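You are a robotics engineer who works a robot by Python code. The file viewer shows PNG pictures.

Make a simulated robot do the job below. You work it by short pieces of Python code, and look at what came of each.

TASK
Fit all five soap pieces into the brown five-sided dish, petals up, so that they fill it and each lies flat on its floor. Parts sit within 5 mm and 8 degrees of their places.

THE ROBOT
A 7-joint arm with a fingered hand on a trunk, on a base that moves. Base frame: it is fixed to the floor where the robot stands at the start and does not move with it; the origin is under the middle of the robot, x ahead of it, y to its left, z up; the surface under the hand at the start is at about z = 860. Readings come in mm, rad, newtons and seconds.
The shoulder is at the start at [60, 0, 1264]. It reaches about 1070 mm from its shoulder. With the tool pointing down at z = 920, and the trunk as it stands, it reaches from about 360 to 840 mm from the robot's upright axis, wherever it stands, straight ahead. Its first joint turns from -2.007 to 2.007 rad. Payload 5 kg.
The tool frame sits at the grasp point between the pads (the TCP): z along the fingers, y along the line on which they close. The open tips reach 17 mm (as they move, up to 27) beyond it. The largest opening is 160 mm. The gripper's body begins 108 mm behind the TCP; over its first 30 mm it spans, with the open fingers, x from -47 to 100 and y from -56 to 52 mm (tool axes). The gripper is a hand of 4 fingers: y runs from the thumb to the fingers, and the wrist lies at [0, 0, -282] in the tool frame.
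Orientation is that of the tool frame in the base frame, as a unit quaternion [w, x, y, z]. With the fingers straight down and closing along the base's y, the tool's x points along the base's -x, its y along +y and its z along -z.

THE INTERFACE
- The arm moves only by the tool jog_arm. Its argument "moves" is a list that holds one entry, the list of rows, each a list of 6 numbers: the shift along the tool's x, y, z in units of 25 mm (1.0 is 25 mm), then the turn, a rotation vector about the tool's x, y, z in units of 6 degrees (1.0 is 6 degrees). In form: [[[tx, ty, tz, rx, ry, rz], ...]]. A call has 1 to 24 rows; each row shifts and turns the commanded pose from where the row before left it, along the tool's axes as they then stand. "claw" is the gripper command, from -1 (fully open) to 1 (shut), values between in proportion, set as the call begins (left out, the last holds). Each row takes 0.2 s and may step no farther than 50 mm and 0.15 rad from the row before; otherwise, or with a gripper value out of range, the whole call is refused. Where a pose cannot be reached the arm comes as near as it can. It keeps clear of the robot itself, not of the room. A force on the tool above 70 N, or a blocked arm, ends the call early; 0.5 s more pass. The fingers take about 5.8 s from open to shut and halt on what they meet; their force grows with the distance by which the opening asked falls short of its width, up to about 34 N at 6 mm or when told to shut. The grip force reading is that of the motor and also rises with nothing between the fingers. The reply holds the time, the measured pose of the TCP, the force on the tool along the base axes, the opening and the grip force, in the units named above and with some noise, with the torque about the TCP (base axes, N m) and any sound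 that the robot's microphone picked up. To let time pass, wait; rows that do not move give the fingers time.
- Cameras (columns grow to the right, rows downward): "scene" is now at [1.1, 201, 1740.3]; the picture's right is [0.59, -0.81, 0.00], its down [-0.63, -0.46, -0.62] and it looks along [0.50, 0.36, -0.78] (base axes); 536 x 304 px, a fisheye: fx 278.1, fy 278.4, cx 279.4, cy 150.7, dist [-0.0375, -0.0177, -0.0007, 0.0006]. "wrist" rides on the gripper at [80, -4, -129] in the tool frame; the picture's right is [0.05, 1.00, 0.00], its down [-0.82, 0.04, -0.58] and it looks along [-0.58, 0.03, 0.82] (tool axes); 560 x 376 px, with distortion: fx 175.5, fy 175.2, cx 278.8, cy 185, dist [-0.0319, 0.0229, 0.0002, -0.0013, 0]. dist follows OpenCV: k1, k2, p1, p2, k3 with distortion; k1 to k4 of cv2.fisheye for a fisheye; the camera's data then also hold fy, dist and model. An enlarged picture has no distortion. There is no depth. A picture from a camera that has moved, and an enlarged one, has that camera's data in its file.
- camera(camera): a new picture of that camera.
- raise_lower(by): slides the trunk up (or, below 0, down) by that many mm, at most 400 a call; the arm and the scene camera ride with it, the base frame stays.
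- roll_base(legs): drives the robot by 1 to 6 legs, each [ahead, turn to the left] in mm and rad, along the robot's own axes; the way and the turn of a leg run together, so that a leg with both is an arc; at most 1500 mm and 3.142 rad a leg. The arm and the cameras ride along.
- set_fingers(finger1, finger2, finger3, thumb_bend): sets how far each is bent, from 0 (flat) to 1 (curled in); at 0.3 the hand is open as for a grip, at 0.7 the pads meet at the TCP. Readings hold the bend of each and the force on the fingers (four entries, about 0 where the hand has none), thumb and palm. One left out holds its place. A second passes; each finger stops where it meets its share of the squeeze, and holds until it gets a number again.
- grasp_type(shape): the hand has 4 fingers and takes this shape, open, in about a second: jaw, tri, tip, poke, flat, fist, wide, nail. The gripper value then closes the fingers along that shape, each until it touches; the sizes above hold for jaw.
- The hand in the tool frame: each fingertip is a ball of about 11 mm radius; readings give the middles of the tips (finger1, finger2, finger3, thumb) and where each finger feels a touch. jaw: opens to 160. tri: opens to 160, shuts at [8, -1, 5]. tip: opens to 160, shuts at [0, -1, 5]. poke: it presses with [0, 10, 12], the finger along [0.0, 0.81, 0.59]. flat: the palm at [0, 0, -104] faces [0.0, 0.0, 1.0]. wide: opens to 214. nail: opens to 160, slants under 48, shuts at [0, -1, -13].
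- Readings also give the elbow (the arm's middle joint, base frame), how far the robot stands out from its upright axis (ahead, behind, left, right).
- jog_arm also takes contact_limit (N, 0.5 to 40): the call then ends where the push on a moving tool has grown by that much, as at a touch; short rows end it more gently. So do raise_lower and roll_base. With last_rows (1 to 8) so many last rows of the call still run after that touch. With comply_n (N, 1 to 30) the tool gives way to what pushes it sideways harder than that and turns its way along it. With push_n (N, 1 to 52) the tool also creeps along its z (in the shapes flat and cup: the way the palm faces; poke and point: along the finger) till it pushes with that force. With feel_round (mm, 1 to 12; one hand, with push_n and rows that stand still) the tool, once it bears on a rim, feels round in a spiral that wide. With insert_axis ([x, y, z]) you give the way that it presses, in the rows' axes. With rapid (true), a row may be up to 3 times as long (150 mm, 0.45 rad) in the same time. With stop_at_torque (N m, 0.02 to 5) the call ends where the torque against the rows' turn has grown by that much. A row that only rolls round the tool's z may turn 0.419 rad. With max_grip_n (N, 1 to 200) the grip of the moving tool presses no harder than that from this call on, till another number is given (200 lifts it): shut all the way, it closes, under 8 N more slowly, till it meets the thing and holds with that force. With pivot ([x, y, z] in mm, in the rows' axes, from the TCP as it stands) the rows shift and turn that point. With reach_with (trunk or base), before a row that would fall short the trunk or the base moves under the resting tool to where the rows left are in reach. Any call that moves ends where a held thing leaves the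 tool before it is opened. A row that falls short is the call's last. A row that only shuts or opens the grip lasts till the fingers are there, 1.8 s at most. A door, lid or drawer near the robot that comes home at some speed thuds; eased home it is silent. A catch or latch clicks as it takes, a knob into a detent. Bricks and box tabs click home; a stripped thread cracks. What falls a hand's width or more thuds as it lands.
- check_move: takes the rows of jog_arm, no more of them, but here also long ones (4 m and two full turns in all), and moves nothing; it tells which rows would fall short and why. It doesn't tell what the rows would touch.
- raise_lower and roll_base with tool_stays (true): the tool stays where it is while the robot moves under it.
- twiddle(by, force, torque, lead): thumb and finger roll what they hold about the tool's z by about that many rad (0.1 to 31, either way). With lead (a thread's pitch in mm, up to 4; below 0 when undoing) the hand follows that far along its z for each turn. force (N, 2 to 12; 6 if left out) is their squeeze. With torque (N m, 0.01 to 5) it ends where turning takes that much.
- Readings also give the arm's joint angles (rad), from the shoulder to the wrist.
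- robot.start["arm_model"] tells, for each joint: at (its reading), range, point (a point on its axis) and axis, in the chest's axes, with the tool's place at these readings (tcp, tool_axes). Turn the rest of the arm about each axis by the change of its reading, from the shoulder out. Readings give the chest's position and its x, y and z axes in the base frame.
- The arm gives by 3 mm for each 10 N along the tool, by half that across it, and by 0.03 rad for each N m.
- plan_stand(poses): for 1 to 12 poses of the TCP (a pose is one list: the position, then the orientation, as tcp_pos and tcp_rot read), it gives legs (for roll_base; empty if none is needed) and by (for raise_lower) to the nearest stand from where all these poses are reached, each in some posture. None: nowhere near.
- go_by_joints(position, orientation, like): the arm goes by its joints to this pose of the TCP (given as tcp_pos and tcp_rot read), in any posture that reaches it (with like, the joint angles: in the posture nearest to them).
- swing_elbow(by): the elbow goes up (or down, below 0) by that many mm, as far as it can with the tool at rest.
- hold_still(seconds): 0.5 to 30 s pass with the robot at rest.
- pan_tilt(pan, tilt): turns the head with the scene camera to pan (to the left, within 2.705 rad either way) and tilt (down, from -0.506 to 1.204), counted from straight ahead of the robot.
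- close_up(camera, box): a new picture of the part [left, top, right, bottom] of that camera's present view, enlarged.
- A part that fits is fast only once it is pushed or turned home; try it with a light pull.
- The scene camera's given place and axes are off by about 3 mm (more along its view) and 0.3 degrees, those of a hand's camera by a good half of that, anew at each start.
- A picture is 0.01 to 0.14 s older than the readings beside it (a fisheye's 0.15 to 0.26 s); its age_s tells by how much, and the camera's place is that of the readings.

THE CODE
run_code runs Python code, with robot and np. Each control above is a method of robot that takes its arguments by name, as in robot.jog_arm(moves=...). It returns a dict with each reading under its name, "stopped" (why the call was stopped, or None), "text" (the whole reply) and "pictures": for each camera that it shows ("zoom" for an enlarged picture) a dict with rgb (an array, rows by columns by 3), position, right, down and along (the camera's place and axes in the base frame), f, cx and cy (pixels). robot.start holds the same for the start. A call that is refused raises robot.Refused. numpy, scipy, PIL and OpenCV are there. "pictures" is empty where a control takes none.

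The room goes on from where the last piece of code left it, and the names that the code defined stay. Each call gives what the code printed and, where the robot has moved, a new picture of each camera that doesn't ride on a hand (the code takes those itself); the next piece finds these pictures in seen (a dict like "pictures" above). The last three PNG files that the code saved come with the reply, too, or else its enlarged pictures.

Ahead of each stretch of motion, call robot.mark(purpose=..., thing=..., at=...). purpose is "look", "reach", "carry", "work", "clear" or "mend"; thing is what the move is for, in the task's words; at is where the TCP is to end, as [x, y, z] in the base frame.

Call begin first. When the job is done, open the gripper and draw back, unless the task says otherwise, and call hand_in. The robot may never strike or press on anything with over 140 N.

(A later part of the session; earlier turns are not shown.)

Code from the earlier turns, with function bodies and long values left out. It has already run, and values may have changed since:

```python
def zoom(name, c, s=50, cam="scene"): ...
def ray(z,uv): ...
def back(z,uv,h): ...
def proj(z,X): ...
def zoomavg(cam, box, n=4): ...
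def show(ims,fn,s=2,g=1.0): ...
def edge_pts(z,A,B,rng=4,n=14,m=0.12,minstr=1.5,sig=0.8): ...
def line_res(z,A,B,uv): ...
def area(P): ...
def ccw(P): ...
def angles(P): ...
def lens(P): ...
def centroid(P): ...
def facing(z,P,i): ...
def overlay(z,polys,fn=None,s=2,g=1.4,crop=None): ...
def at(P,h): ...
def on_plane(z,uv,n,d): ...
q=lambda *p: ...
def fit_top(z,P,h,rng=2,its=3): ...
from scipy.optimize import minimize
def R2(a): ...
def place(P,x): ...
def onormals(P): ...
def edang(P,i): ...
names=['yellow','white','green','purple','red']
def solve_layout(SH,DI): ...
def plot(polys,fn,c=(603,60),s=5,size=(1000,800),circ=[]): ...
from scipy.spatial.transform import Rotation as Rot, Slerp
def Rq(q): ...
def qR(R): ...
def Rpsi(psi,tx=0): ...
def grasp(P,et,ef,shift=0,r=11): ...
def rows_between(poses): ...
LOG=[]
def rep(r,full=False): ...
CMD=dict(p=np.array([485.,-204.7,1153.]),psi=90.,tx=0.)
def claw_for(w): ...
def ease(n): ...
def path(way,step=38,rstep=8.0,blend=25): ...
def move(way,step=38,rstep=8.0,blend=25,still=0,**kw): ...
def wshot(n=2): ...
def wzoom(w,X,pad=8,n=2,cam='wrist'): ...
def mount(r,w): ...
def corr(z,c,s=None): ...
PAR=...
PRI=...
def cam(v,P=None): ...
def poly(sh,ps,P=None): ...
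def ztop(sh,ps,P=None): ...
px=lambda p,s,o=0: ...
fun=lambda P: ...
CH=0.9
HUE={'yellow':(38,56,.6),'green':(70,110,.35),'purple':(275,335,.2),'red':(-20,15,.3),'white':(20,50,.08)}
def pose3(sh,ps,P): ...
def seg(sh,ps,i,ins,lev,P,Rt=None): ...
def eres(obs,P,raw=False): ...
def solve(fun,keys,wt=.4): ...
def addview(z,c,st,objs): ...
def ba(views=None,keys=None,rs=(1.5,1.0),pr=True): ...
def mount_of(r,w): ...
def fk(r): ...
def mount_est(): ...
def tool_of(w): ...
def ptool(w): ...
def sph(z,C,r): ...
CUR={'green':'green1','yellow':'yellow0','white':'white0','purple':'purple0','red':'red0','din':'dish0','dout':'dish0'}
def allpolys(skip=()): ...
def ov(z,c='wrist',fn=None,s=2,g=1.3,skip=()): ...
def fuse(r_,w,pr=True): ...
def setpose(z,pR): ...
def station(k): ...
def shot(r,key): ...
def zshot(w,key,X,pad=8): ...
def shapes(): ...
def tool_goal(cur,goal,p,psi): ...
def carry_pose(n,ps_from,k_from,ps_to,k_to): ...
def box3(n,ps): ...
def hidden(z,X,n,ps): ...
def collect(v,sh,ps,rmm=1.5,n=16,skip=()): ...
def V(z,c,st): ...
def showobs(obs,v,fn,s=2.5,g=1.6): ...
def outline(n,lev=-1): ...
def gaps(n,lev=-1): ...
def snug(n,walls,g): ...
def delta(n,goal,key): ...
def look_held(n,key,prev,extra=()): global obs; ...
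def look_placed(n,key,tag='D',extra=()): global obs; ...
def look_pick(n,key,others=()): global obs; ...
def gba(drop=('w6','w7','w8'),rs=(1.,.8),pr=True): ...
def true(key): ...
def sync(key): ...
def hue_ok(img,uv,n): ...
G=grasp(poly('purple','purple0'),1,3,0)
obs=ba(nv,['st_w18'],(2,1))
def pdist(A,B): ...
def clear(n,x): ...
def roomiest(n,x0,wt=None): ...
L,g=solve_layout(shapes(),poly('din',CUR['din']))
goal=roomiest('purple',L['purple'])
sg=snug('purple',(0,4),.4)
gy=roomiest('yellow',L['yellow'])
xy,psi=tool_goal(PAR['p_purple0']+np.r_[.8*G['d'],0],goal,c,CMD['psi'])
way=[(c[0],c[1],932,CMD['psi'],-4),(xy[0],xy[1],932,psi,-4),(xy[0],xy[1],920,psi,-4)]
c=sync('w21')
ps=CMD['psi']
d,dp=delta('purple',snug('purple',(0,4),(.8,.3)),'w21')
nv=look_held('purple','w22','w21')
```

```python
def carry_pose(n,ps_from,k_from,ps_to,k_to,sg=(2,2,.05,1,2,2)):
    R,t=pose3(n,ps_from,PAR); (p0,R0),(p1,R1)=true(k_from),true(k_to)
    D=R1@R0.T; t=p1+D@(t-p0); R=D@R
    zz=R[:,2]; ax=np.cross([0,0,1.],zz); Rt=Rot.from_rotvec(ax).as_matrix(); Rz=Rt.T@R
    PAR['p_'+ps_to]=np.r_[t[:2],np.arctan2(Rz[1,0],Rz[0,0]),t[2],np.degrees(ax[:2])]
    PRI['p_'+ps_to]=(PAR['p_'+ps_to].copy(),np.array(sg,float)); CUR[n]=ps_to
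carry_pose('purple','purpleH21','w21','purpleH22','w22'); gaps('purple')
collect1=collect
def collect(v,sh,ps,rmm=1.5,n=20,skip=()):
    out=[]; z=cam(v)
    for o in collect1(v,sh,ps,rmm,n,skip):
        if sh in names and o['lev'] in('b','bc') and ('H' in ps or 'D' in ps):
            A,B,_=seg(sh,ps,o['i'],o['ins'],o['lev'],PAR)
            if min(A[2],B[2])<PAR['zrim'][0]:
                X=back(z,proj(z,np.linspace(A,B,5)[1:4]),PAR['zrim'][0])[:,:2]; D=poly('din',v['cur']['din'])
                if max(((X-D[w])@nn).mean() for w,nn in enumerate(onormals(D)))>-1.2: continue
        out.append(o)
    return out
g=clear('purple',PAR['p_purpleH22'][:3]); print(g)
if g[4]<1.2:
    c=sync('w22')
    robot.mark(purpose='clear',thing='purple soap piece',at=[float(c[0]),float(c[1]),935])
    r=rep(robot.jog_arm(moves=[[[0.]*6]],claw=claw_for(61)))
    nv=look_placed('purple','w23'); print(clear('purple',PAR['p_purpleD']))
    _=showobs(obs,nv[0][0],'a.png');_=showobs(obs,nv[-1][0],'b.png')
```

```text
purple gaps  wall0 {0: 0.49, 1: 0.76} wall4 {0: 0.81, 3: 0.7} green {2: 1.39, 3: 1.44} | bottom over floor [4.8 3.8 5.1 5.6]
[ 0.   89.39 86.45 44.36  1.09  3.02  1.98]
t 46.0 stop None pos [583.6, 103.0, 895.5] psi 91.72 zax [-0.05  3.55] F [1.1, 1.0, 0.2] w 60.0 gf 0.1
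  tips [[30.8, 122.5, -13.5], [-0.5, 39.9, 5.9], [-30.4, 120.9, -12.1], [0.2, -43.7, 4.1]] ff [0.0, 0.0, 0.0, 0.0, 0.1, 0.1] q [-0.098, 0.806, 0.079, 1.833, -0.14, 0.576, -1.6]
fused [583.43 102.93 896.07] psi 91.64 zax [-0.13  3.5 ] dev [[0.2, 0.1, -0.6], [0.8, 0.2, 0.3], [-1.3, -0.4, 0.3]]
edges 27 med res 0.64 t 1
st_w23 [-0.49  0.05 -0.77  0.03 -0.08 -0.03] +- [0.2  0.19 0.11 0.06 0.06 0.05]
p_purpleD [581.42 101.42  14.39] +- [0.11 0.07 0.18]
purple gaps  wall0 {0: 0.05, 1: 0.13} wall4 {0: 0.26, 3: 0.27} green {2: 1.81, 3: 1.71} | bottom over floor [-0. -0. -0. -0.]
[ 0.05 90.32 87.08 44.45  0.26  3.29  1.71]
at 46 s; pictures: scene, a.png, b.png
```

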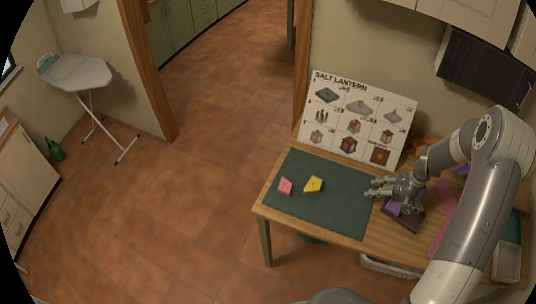

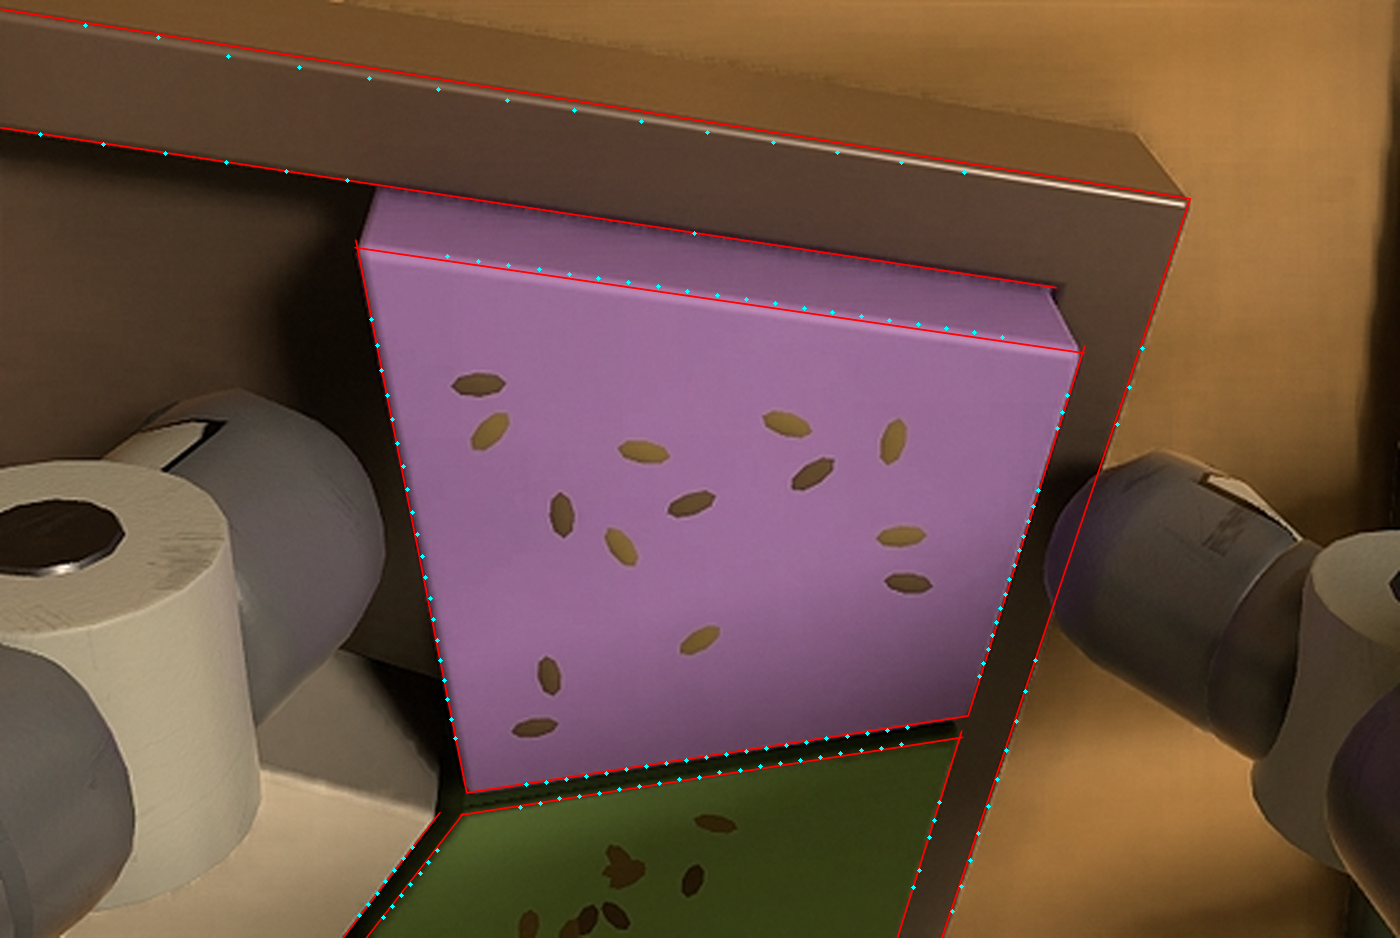

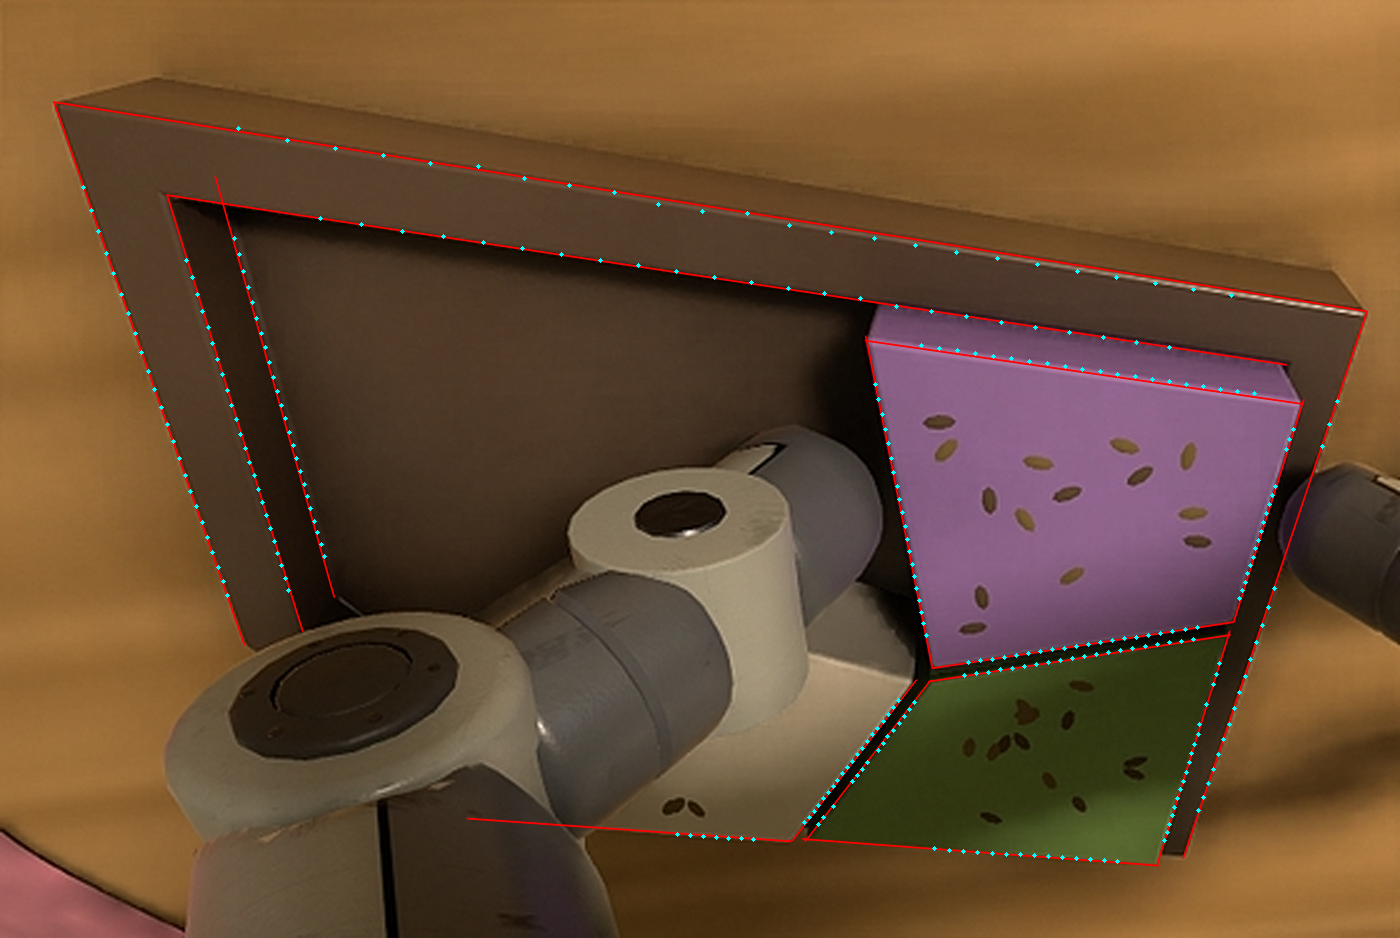

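```python
CMD['ty']=0.
def Rpsi(psi,tx=0,ty=0):
    a=np.radians(psi); y=np.array([np.cos(a),np.sin(a),0]); z=np.array([0,0,-1.])
    return np.c_[np.cross(y,z),y,z]@Rot.from_rotvec([np.radians(tx),0,0]).as_matrix()@Rot.from_rotvec([0,np.radians(ty),0]).as_matrix()
def path(way,step=38,rstep=8.0,blend=25):
    Wp=[np.r_[CMD['p'],CMD['psi'],CMD['tx'],CMD['ty']]]+[np.array(w,float) for w in way]
    pts=[Wp[0]]
    for i in range(1,len(Wp)-1):
        a,b,c=Wp[i-1],Wp[i],Wp[i+1]
        la,lc=np.linalg.norm((a-b)[:3])+1e-9,np.linalg.norm((c-b)[:3])+1e-9
        A=b+(a-b)*min(.5,blend/la);C=b+(c-b)*min(.5,2*blend/lc)
        pts+= [(1-t)**2*A+2*t*(1-t)*b+t*t*C for t in np.linspace(0,1,12)]
    pts=np.array(pts+[Wp[-1]]); d=np.diff(pts,axis=0)
    s=np.r_[0,np.cumsum(np.maximum(np.linalg.norm(d[:,:3],axis=1)/step,np.linalg.norm(d[:,3:],axis=1)/rstep)+1e-9)]
    n=max(1,int(np.ceil(s[-1])))
    while np.diff(ease(n)).max()*s[-1]>1.001: n+=1
    return np.array([[np.interp(u*s[-1],s,pts[:,k]) for k in range(6)] for u in ease(n)])
def rows_of(S): return rows_between([(np.array(s[:3],float),Rpsi(*s[3:])) for s in S])
def move(way,step=38,rstep=8.0,blend=25,still=0,**kw):
    S=path(way,step,rstep,blend)
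    rows=rows_of(S)+[[0.]*6]*still
    print(len(rows),'rows')
    for ch in np.array_split(np.arange(len(rows)),int(np.ceil(len(rows)/24))):
        r=robot.jog_arm(moves=[[rows[i] for i in ch]],**kw)
        if r['stopped']: 
            CMD['p']=np.array(r['tcp_pos'],float); print('STOPPED',r.get('touch'),r['moment']); return rep(r)
        e=S[min(ch[-1]+1,len(S)-1)]; CMD.update(p=e[:3].copy(),psi=e[3],tx=e[4],ty=e[5])
    print('cmd',CMD['p'],round(CMD['psi'],2)); return rep(r)
def grasp_tcp(G,tx,ty,depth): return np.r_[G['mid'],PAR['ztop'][0]-depth]-Rpsi(G['psi'],tx,ty)@[0,-.3,5.2]
G=grasp(poly('yellow','yellow0'),2,4,0); T=grasp_tcp(G,-4.5,15,3.7); print(G,T)
c=sync('w23')
way=[(c[0],c[1],940,CMD['psi'],-3.4,0),(T[0],T[1],945,G['psi'],-4.5,15),(T[0],T[1],926,G['psi'],-4.5,15)]
test=[np.r_[c,CMD['psi'],-3.4,0]]+way+[(T[0],T[1],891,G['psi'],-4.5,15),(T[0],T[1],945,G['psi'],-4.5,15),(537,200,945,6,-4.5,15),(582,4,945,-89,-4.5,15),(582,4,893,-89,-4.5,15)]
t=robot.check_move(moves=[rows_of(test)])['text']; print(t)
if t.startswith('every'):
    robot.mark(purpose='reach',thing='yellow soap piece',at=[float(v) for v in T])
    r=move(way,38,8.3,18,claw=claw_for(63),still=1)
    w,nv=look_pick('yellow','w24')
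    obs=ba(nv,['st_w24'],(2.5,1.2,.8))
    show([showobs(obs,x[0],None,2,1.3) for x in nv],'b.png',1)
```

```text
{'mid': array([492.19, 395.43]), 'psi': np.float64(100.5610450701254), 'w': np.float64(47.90606045518152), 'ends': [(np.float64(13.0), np.float64(31.6)), (np.float64(36.1), np.float64(33.3))], 'half': np.float64(6.364724666019277), 'd': array([-0.18,  0.98])} [493.53 395.58 891.43]
every row is in reach
fingertips at the last pose, as now bent (base frame): [[610.0, -116.0, 922.0], [584.0, -36.0, 890.0], [552.0, -116.0, 905.0], [582.0, 47.0, 885.0]]
13 rows
cmd [493.53 395.58 926.  ] 100.56
t 49.0 stop None pos [493.7, 396.5, 925.5] psi 100.29 zax [-15.23   1.74] F [-0.1, 0.7, 0.6] w 63.0 gf 0.0
  tips [[29.5, 124.3, -14.2], [0.1, 42.0, 5.8], [-30.3, 124.5, -15.0], [0.5, -43.6, 4.2]] ff [0.0, 0.0, 0.1, 0.0, 0.0, 0.1] q [-0.538, 0.965, 0.171, 1.421, -0.251, 1.127, -1.454]
fused [493.97 396.28 925.6 ] psi 100.37 zax [-15.25   1.72] dev [[-0.3, 0.2, -0.1], [0.8, -0.2, -0.2], [-0.7, -0.0, 0.3]]
edges 4 med res 0.33 t 0
st_w24 [-0.73  0.07 -0.15 -0.01 -0.1  -0.02] +- [0.22 0.23 0.2  0.07 0.07 0.07]
at 49 s; pictures: scene, a.png, b.png
```

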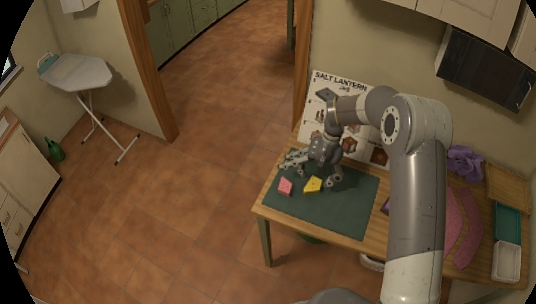

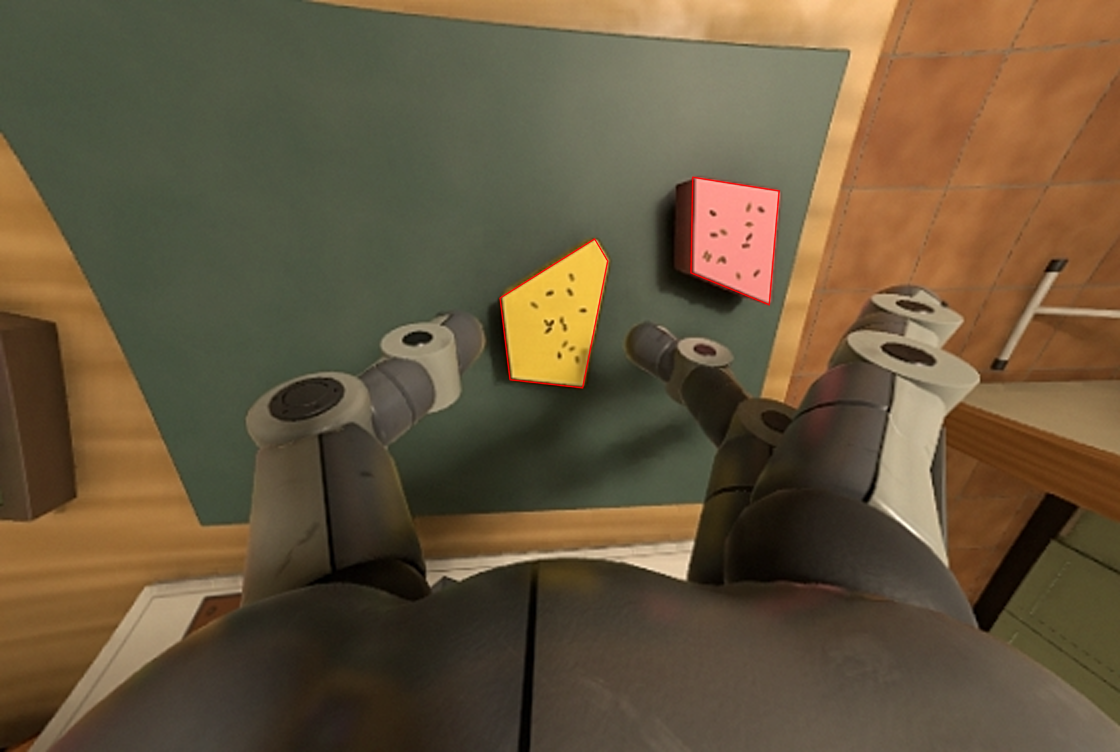

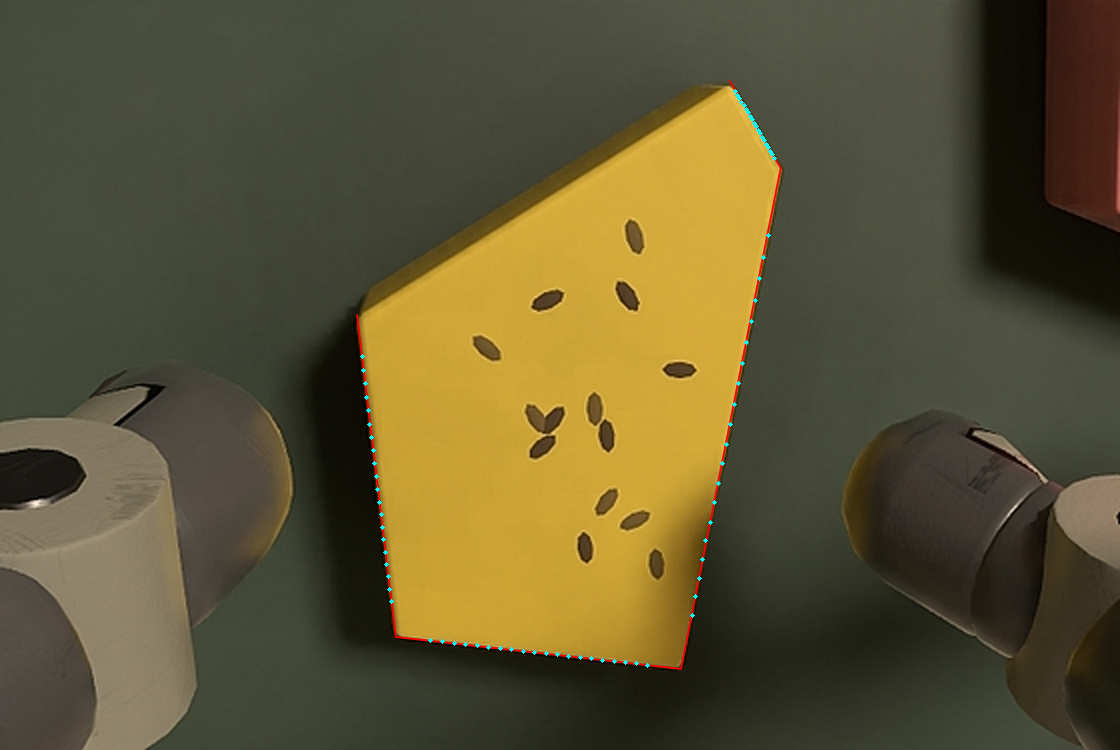

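```python
import inspect
def collect0(v,sh,ps,rmm=1.5,n=14,skip=()):
    z=cam(v); out=[]; N=len(PAR['sh_'+sh])//2
    for i in range(N):
        if i in skip: continue
        A,B,nn=seg(sh,ps,i,0,'t',PAR); w=z['position']-(A+B)/2; e=(B-A)/np.linalg.norm(B-A)
        wp=w-e*(w@e); wp/=np.linalg.norm(wp); up=np.cross(nn,e); fc=wp@nn
        lat=np.cross(e,wp); M=(A+B)/2; q=proj(z,[M,M+e,M+lat]); d1=q[1]-q[0]; d2=q[2]-q[0]; ppm=abs(d1[0]*d2[1]-d1[1]*d2[0])/np.linalg.norm(d1)
        if -w@z['along']<10: continue
        if sh=='dout': c=[(0,'t',.12 if fc<0 else .5)]
        elif sh=='din': c=[(0,'t',.2)]+([(0,'fl',.4)] if fc<-.3 else [])
        elif fc<0.01: c=[(0,'tc',.1)] if wp@(nn+up)>0 else [(CH,'t',.12)]
        else: c=([(CH/2,'tm',.4)] if fc>.15 else [])+([(0,'bc',.2)] if wp@(nn-up)<0 else [(CH,'b',.3)])
        for ins,lev,sg in c:
            A,B,_=seg(sh,ps,i,ins,lev,PAR)
            uv,st=edge_pts(z,A,B,rng=max(2,rmm*ppm),n=int(min(n,max(6,np.linalg.norm(B-A)/1.8))),m=.08,minstr=1.2,sig=max(.8,.3*ppm) if lev=='tm' else .9)
            if len(uv) and sh in HUE:
                R,t=pose3(sh,ps,PAR); cc=proj(z,t-R[:,2]*8)[0]; d=cc-uv; d/=np.linalg.norm(d,axis=1)[:,None]
                uv=uv[hue_ok(z['rgb'],uv+4*d,sh)]
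            if len(uv)>=3:
                nrm=ray(dict(z,right=np.array([1.,0,0]),down=np.array([0,1.,0]),along=np.array([0,0,1.])),uv)
                out.append(dict(v=v,sh=sh,ps=ps,i=i,ins=ins,lev=lev,uv=uv,nrm=nrm,ppm=ppm,sg=np.hypot(.2,sg*ppm)))
    return out
addview(zshot(w,'w24',box3('red','red0'),6),'wrist','w24',['red0'])
DROP=('w6','w7','w8','w14','w15','w21','w22')
obs=gba(drop=DROP,rs=(.9,),pr=False)
for n in ('green','white','purple'): gaps(n)
print({k:PAR[k] for k in ('wrist','ztop','zrim','h','depth')})
sync('w24'); G=grasp(poly('yellow','yellow0'),2,4,0); T=grasp_tcp(G,-4.5,15,4.0)
r=move([(T[0],T[1],T[2],G['psi'],-4.5,15)],step=11,still=1)
w=shot(r,'w25'); za=zshot(w,'w25',box3('yellow','yellow0')); nv=addview(za,'wrist','w25',['yellow0'])+addview(zshot(w,'w25',box3('red','red0'),6),'wrist','w25',['red0']); obs=ba(nv,['st_w25'],(2,1))
ok=len(obs)>=6 and np.median(np.abs(eres(obs,PAR)))<1 and abs(true('w25')[0][2]-T[2])<1.3; print(ok,true('w25')[0],T)
if ok:
    r=rep(robot.jog_arm(moves=[[[0.]*6]],claw=claw_for(G['w']-10),max_grip_n=10)); print(r.get('touch'))
    w=shot(r,'w26'); zb=zshot(w,'w26',box3('yellow','yellow0'))
    ov(w,fn='a.png'); show([ov(za,s=1.5),ov(zb,s=1.5)],'b.png',1)
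else: ov(w,fn='a.png')
```

```text
green gaps  wall3 {2: 1.54, 3: 1.56} wall4 {0: 0.46, 3: 0.36} white {1: 1.52, 2: 1.61} purple {0: 1.71, 1: 1.84} | bottom over floor [-0. -0. -0. -0.]
white gaps  wall2 {1: 0.23, 2: 0.33} wall3 {2: 0.39, 3: 0.65} green {3: 1.61, 4: 1.53} | bottom over floor [-0. -0. -0. -0. -0.]
purple gaps  wall0 {0: 0.04, 1: 0.09} wall4 {0: 0.33, 3: 0.36} green {2: 1.83, 3: 1.71} | bottom over floor [-0. -0. -0. -0.]
{'wrist': array([ 1.02,  0.13, -0.23, -0.07, -0.07, -0.1 ]), 'ztop': array([891.09]), 'zrim': array([877.72]), 'h': array([23.63]), 'depth': array([10.08])}
7 rows
cmd [493.56 395.78 892.12] 100.64
t 50.5 stop None pos [493.1, 397.3, 890.6] psi 100.65 zax [-15.43   1.45] F [-0.3, -0.6, 1.7] w 63.0 gf 0.1
  tips [[29.5, 124.3, -14.2], [0.1, 42.0, 5.8], [-30.3, 124.5, -15.0], [0.5, -43.6, 4.2]] ff [0.1, 0.1, 0.0, 0.1, 1.3, 0.1] q [-0.541, 1.033, 0.173, 1.393, -0.25, 1.086, -1.447]
fused [492.84 397.54 890.57] psi 100.79 zax [-15.44   1.45] dev [[0.3, -0.2, 0.0], [1.0, -0.1, 0.2], [-1.6, 0.4, -0.3]]
edges 10 med res 0.29 t 0
st_w25 [-0.34  0.44 -0.52 -0.05 -0.02 -0.1 ] +- [0.17 0.2  0.12 0.07 0.06 0.04]
True [493.29 397.17 891.2 ] [493.56 395.78 892.12]
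t 51.6 stop None pos [493.5, 397.0, 890.3] psi 100.65 zax [-15.43   1.45] F [0.2, -0.9, 1.0] w 45.0 gf 10.1
  tips [[29.6, 113.5, -4.4], [-0.3, 30.3, 4.8], [-29.7, 111.8, -5.3], [0.6, -35.4, 4.1]] ff [0.0, 8.2, 0.0, 0.0, 8.9, 0.1] q [-0.541, 1.031, 0.173, 1.393, -0.25, 1.084, -1.447]
[None, [0.9, 23.6, 4.9], None, [0.0, -26.1, 5.2]]
fused [493.56 397.56 890.72] psi 100.81 zax [-15.36   1.47] dev [[-0.1, -0.6, -0.4], [1.6, 0.5, 1.0], [-1.9, 0.0, -0.7]]
at 52 s; pictures: scene, a.png, b.png
```

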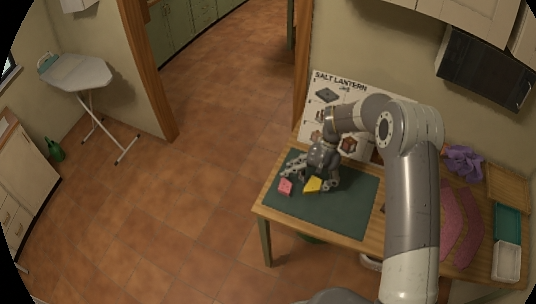

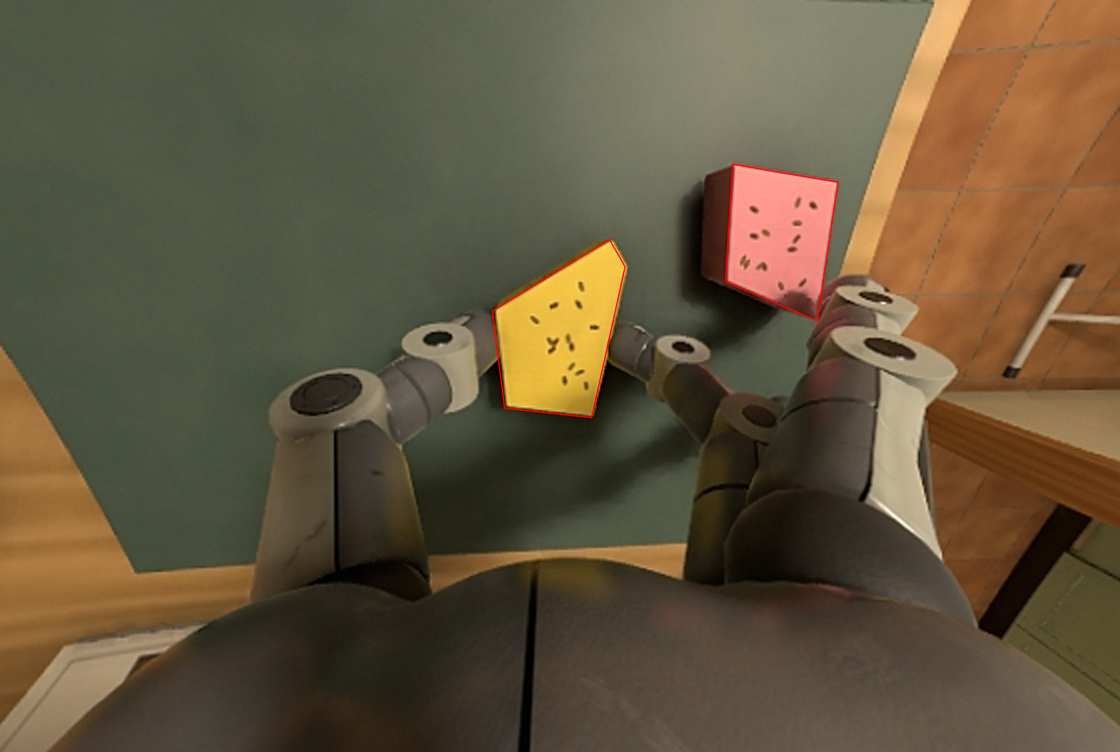

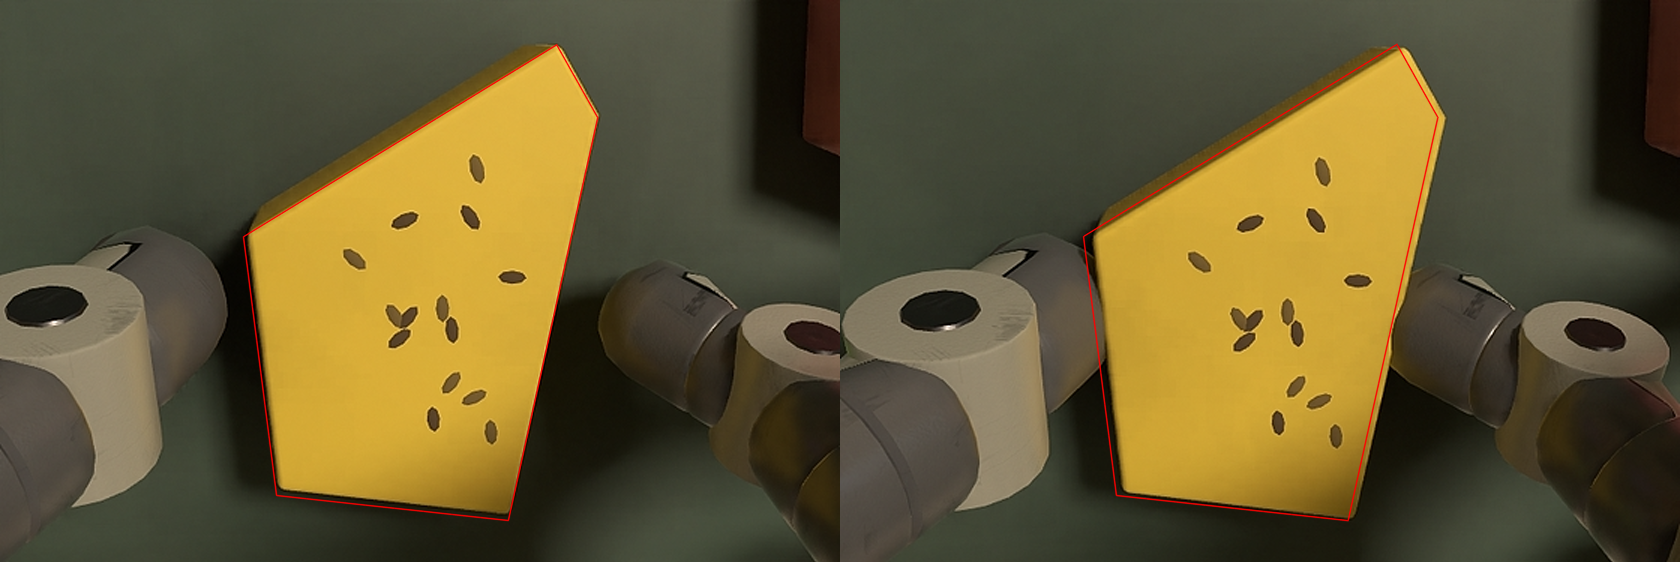

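```python
PAR['p_yellow1']=PAR['p_yellow0'].copy(); CUR['yellow']='yellow1'
nv=addview(zb,'wrist','w26',['yellow1'])+addview(zshot(w,'w26',box3('red','red0'),6),'wrist','w26',['red0']); obs=ba(nv,['st_w26','p_yellow1'],(2,1))
ZREF=nv[0][0]
L,g=solve_layout(shapes(),poly('din',CUR['din']))
goal=roomiest('yellow',L['yellow']); print(goal,clear('yellow',goal))
c=sync('w26')
xy,psi=tool_goal(PAR['p_yellow1'],goal,c,CMD['psi']); print(xy,psi)
robot.mark(purpose='carry',thing='yellow soap piece',at=[float(xy[0]),float(xy[1]),898])
way=[(c[0],c[1],938,CMD['psi'],-4.5,15),(xy[0],xy[1],938,psi,-4.5,15),(xy[0],xy[1],921,psi,-4.5,15)]
r=move(way,30,8.4,18,still=1)
def look_held(n,key,prev,extra=(),sg=(1.5,1.5,.03,.4,.8,1.5),rs=(2.5,1.2,.8)):
    global obs
    w=shot(LOG[-1],key); ps=n+'H'+key[1:]; old=CUR[n]; carry_pose(n,old,prev,ps,key,sg)
    zs=[zshot(w,key,box3(n,ps),14),zshot(w,key,box3('dout',CUR['dout']),6)]
    ind=[CUR[m] for m in names if 'D' in CUR[m]]
    nv=sum([addview(z,'wrist',key,[ps,CUR['din']]+ind) for z in zs],[])
    ba([x for x in nv if x[2]!=ps],['st_'+key],rs[:2],False); carry_pose(n,old,prev,ps,key,sg)
    m=np.array([1,1,57.3,1,1,1]); print('carried',PAR['p_'+ps]*m)
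    obs=ba(nv,['st_'+key,'p_'+ps]+list(extra),(1.5,.8)); gaps(n)
    return nv
nv=look_held('yellow','w27','w26'); _=showobs(obs,nv[-1][0],'a.png'); _=showobs(obs,nv[0][0],'b.png')
```

```text
edges 10 med res 0.16 t 0
st_w26 [-0.44 -0.13 -0.1   0.01 -0.06 -0.04] +- [0.25 0.23 0.17 0.07 0.06 0.07]
p_yellow1 [490.25 398.7   -0.33] +- [0.16 0.16 0.16]
[583.55   1.21  -3.31] [ 1.16  1.43  1.26 19.87 99.16  1.19 51.81 47.14]
[580.6    3.49] -88.83532876474918
28 rows
cmd [580.6    3.49 921.  ] -88.84
t 57.8 stop None pos [582.0, 2.6, 920.5] psi -88.74 zax [14.93 -3.96] F [0.9, -0.5, -0.1] w 44.9 gf 9.4
  tips [[29.4, 94.7, 3.7], [-0.4, 31.4, 6.1], [-30.2, 102.5, 1.7], [0.6, -35.4, 4.1]] ff [0.0, 8.4, 0.0, 0.1, 8.5, 0.0] q [-0.503, 0.744, -0.517, 2.11, 1.112, 0.291, 0.473]
fused [581.39   2.76 920.42] psi -88.78 zax [14.95 -4.04] dev [[0.6, -0.2, 0.1], [-0.5, 0.3, -0.5], [-0.1, -0.1, 0.6]]
carried [583.31   0.42 170.01 921.54  -0.14   0.05]
edges 33 med res 0.49 t 1
st_w27 [-0.04  0.92 -0.38 -0.11  0.03  0.07] +- [0.18 0.18 0.13 0.06 0.05 0.04]
p_yellowH27 [583.27   0.43 169.61 921.43   0.25  -0.05] +- [0.19 0.09 0.16 0.19 0.48 0.58]
yellow gaps  wall0 {3: 1.18, 4: 0.78} wall1 {0: 0.36, 4: 1.09} wall2 {0: 0.76, 1: 0.65} white {1: 2.34, 2: 1.61} | bottom over floor [30.1 30.1 30.3 30.2 30. ]
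at 58 s; pictures: scene, a.png, b.png
```

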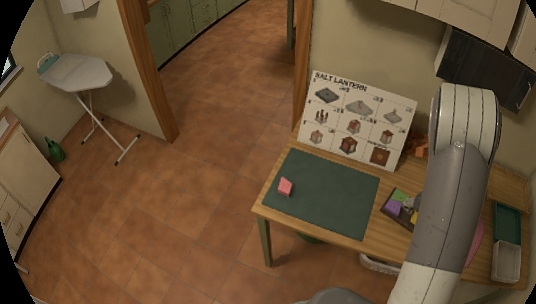

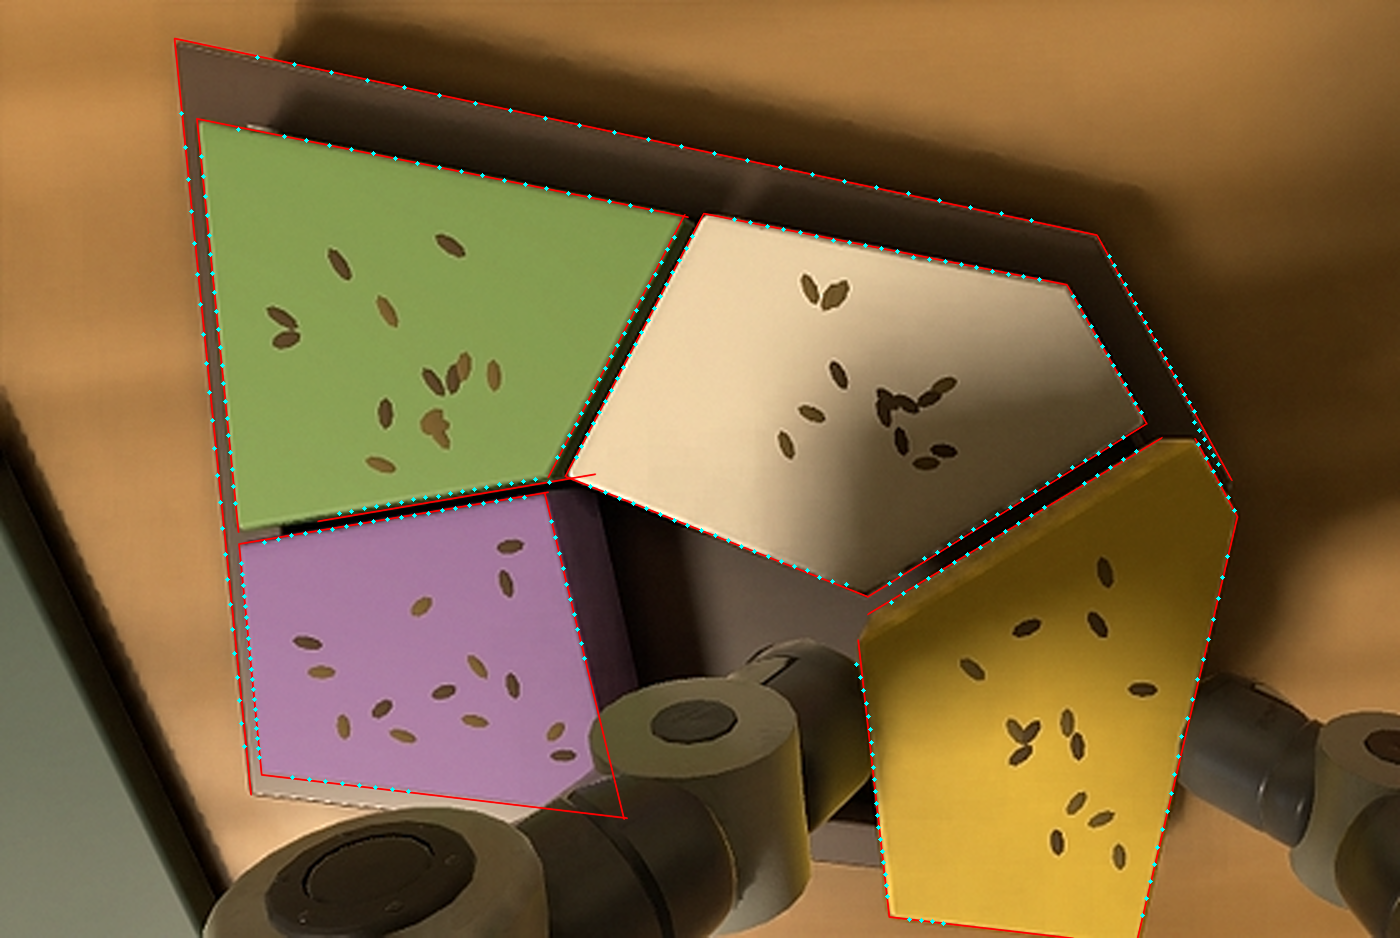

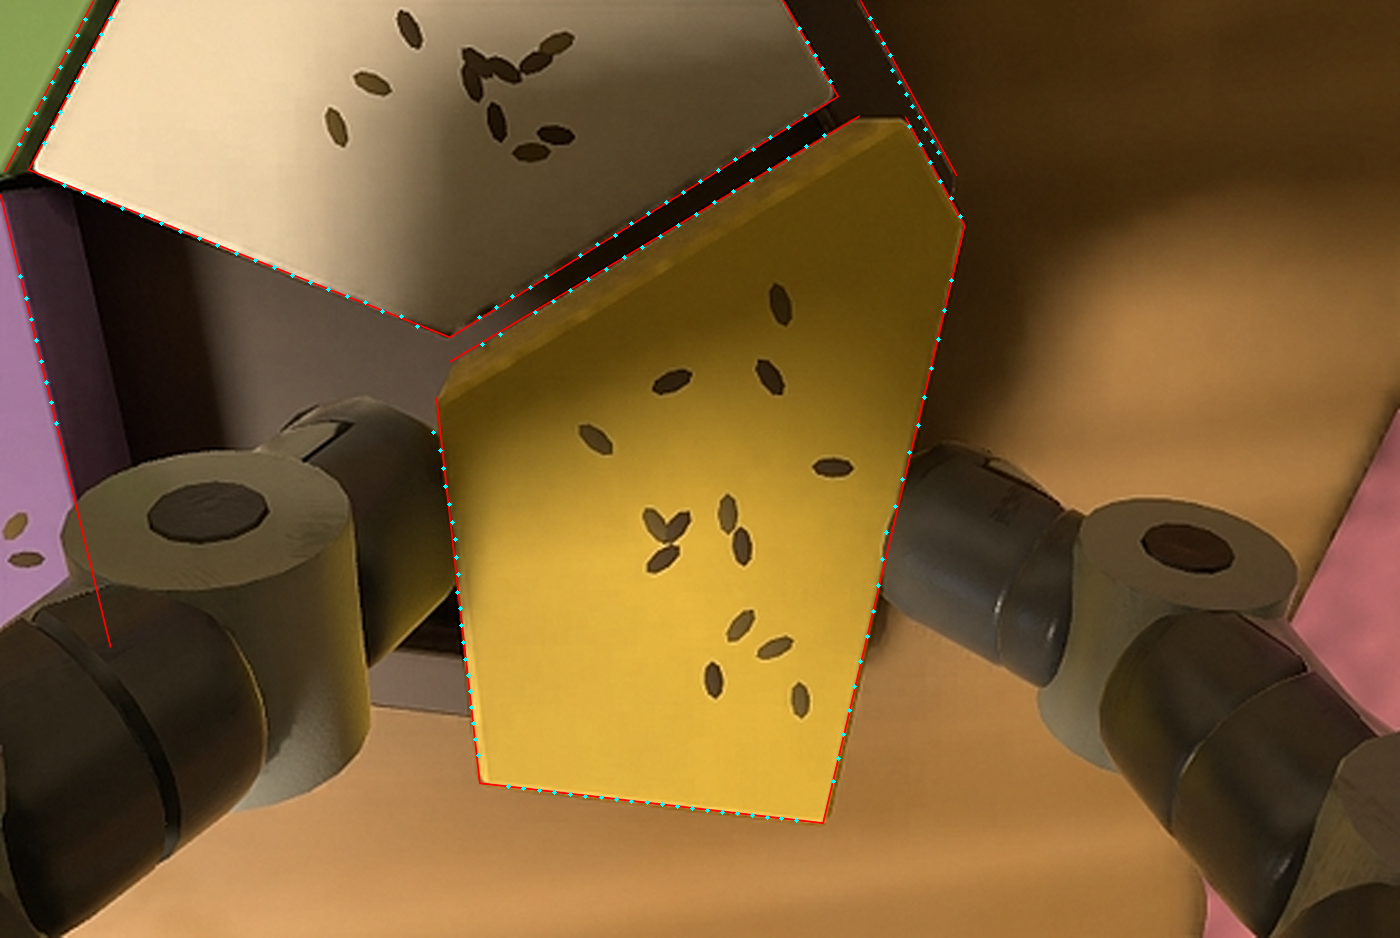

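```python
obs=gba(drop=DROP,rs=(.9,),pr=False)
for n in ('green','white','purple'): gaps(n)
print({k:PAR[k] for k in ('wrist','ztop','zrim','h','depth')})
carry_pose('yellow','yellow1','w26','yellowH27','w27',(1.5,1.5,.03,.4,.8,1.5))
obs=ba(nv,['st_w27','p_yellowH27'],(1.,.8)); gaps('yellow')
L,g=solve_layout(shapes(),poly('din',CUR['din']))
goal=roomiest('yellow',L['yellow']); print(goal,clear('yellow',goal))
c=sync('w27'); ps=CMD['psi']; d,dp=delta('yellow',goal,'w27'); print(d,dp)
dz=outline('yellow')[:,2].min()-PAR['zrim'][0]-2.5
r=move([(c[0]+d[0]*.5,c[1]+d[1]*.5,c[2]-6,ps+dp,-4.5,15),(c[0]+d[0],c[1]+d[1],c[2]-dz,ps+dp,-4.5,15)],step=3.5,blend=1.5,contact_limit=2.5,still=1)
nv=look_held('yellow','w28','w27'); _=showobs(obs,nv[0][0],'a.png')
```

```text
green gaps  wall3 {2: 1.54, 3: 1.58} wall4 {0: 0.47, 3: 0.39} white {1: 1.59, 2: 1.6} purple {0: 1.74, 1: 1.9} | bottom over floor [-0. -0. -0. -0.]
white gaps  wall2 {1: 0.12, 2: 0.31} wall3 {2: 0.32, 3: 0.67} green {3: 1.6, 4: 1.6} | bottom over floor [-0. -0. -0. -0. -0.]
purple gaps  wall0 {0: 0.16, 1: 0.1} wall4 {0: 0.35, 3: 0.41} green {2: 1.9, 3: 1.74} | bottom over floor [-0. -0. -0. -0.]
{'wrist': array([ 0.98,  0.64, -0.97, -0.08, -0.06, -0.1 ]), 'ztop': array([891.91]), 'zrim': array([878.51]), 'h': array([23.69]), 'depth': array([10.13])}
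edges 33 med res 0.38 t 1
st_w27 [ 0.08  0.62 -0.41 -0.08  0.03  0.03] +- [0.18 0.18 0.12 0.06 0.05 0.04]
p_yellowH27 [583.41   0.39 169.62 922.24   0.34  -0.07] +- [0.19 0.09 0.17 0.19 0.48 0.58]
yellow gaps  wall0 {3: 1.29, 4: 0.87} wall1 {0: 0.41, 4: 1.07} wall2 {0: 0.76, 1: 0.66} white {1: 2.4, 2: 1.65} | bottom over floor [30.1 30.1 30.3 30.3 30. ]
[583.65   1.26  -3.31] [ 1.22  1.47  1.33 19.88 99.15  1.24 51.79 47.08]
[0.19 0.73] 0.596561958774217
9 rows
cmd [580.95   3.34 903.71] -88.24
t 59.8 stop None pos [580.2, 4.5, 904.9] psi -88.17 zax [14.96 -3.89] F [-0.5, -0.2, -0.8] w 44.9 gf 10.3
  tips [[29.4, 94.7, 3.7], [-0.4, 31.4, 6.1], [-30.2, 102.5, 1.7], [0.6, -35.4, 4.1]] ff [0.1, 8.4, 0.0, 0.1, 8.5, 0.0] q [-0.438, 0.763, -0.438, 2.103, 1.183, 0.234, 0.408]
fused [580.34   3.98 904.  ] psi -88.12 zax [14.98 -3.87] dev [[-0.1, 0.5, 0.9], [-0.1, 0.2, -0.6], [0.3, -0.9, -0.4]]
carried [582.64   1.21 170.24 905.57   0.26  -0.09]
edges 35 med res 0.64 t 1
st_w28 [ 0.29  0.44 -0.17 -0.03  0.1   0.11] +- [0.18 0.18 0.11 0.06 0.05 0.04]
p_yellowH28 [582.8    1.17 170.25 905.51   0.31   0.34] +- [0.19 0.09 0.17 0.19 0.48 0.59]
yellow gaps  wall0 {3: 0.22, 4: 0.24} wall1 {0: 1.49, 4: 1.39} wall2 {0: 1.97, 1: 2.01} white {1: 2.19, 2: 2.04} | bottom over floor [13.1 13.1 13.5 13.8 13.6]
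at 60 s; pictures: scene, a.png
```

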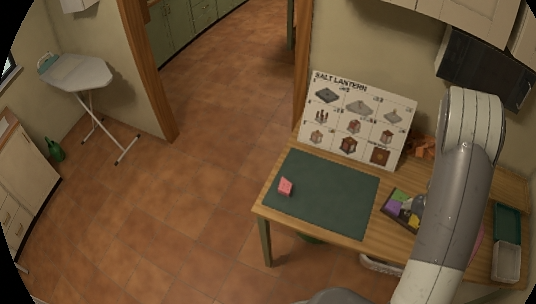

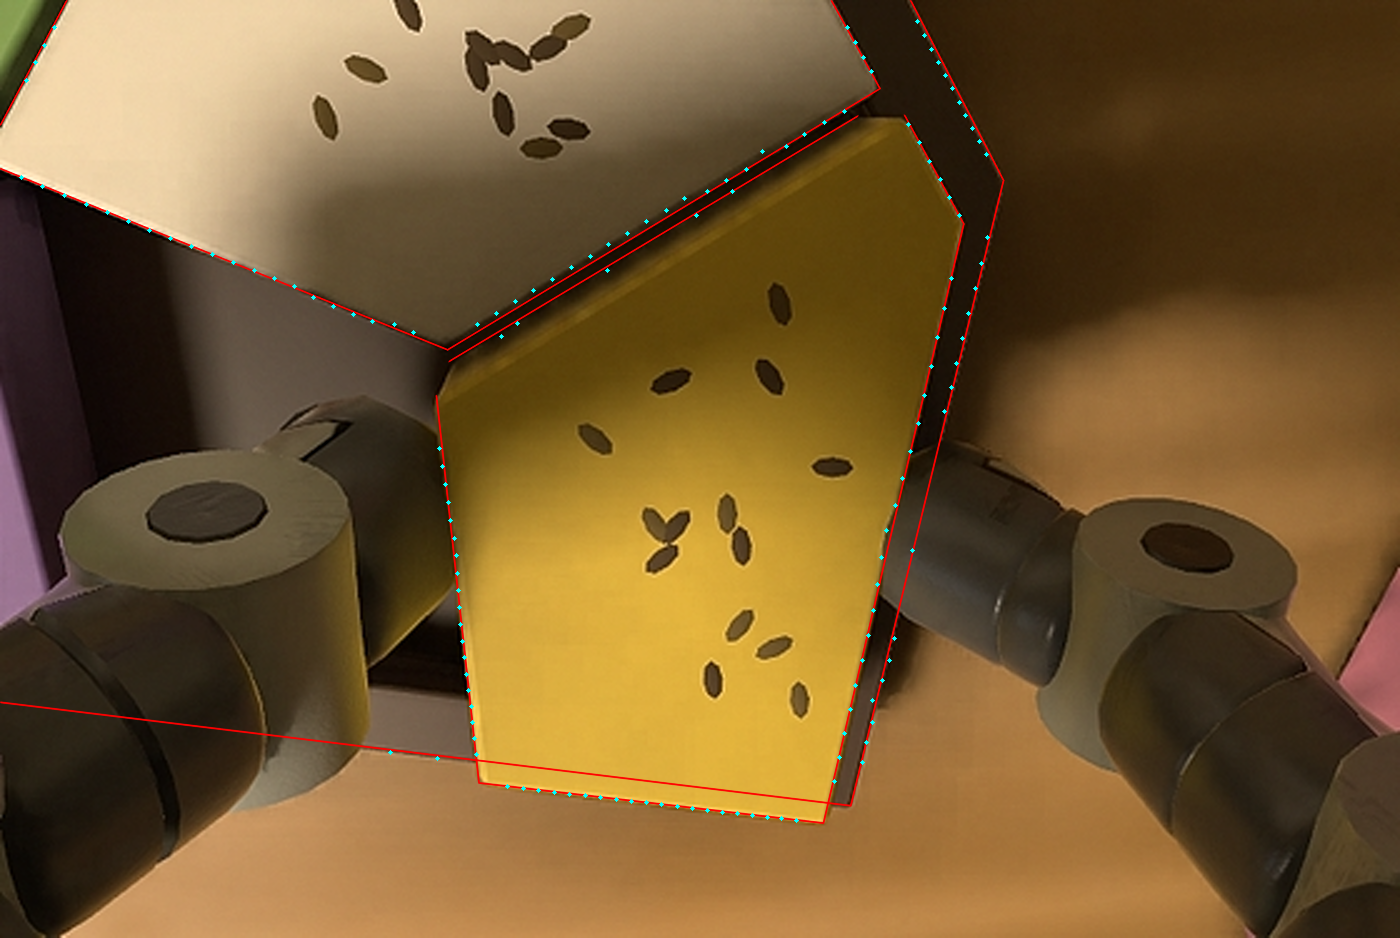

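```python
c=sync('w28'); ps=CMD['psi']; d,dp=delta('yellow',goal,'w28'); print(d,dp)
d=d+[.1,0]
r=move([(c[0]+d[0],c[1]+d[1],c[2]-1.2,ps,-4.5,15),(c[0]+d[0],c[1]+d[1],c[2]-7,ps,-4.5,15)],step=1.6,blend=.4,contact_limit=2.5,still=1)
nv=look_held('yellow','w29','w28'); _=showobs(obs,nv[0][0],'a.png')
```

```text
[ 0.97 -0.01] -0.030597801988279823
9 rows
cmd [581.04   3.4  897.39] -88.24
t 62.0 stop None pos [581.6, 3.2, 897.8] psi -88.17 zax [14.96 -3.89] F [0.0, -0.7, -0.3] w 43.5 gf 9.4
  tips [[29.4, 94.7, 3.7], [-0.3, 31.6, 6.8], [-29.8, 102.5, 2.2], [0.0, -34.4, 2.7]] ff [0.0, 8.3, 0.0, 0.0, 8.2, 0.1] q [-0.417, 0.773, -0.414, 2.094, 1.206, 0.216, 0.391]
fused [582.04   3.46 897.78] psi -88.12 zax [15.   -3.92] dev [[-0.4, -0.3, 0.0], [0.8, 0.6, 0.3], [-0.5, -0.5, -0.4]]
carried [583.9    1.21 170.28 899.26   0.35   0.36]
edges 35 med res 0.87 t 1
st_w29 [-0.14  0.9   0.02 -0.04  0.04  0.04] +- [0.18 0.17 0.11 0.06 0.05 0.04]
p_yellowH29 [584.09   0.16 171.19 899.04   1.4   -0.04] +- [0.19 0.09 0.17 0.21 0.52 0.59]
yellow gaps  wall0 {3: 1.4, 4: 2.09} wall1 {0: 1.66, 4: 0.44} wall2 {0: 0.85, 1: 1.09} white {1: 0.68, 2: 1.44} | bottom over floor [6.4 6.6 7.7 7.5 6.5]
at 62 s; pictures: scene, a.png
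```

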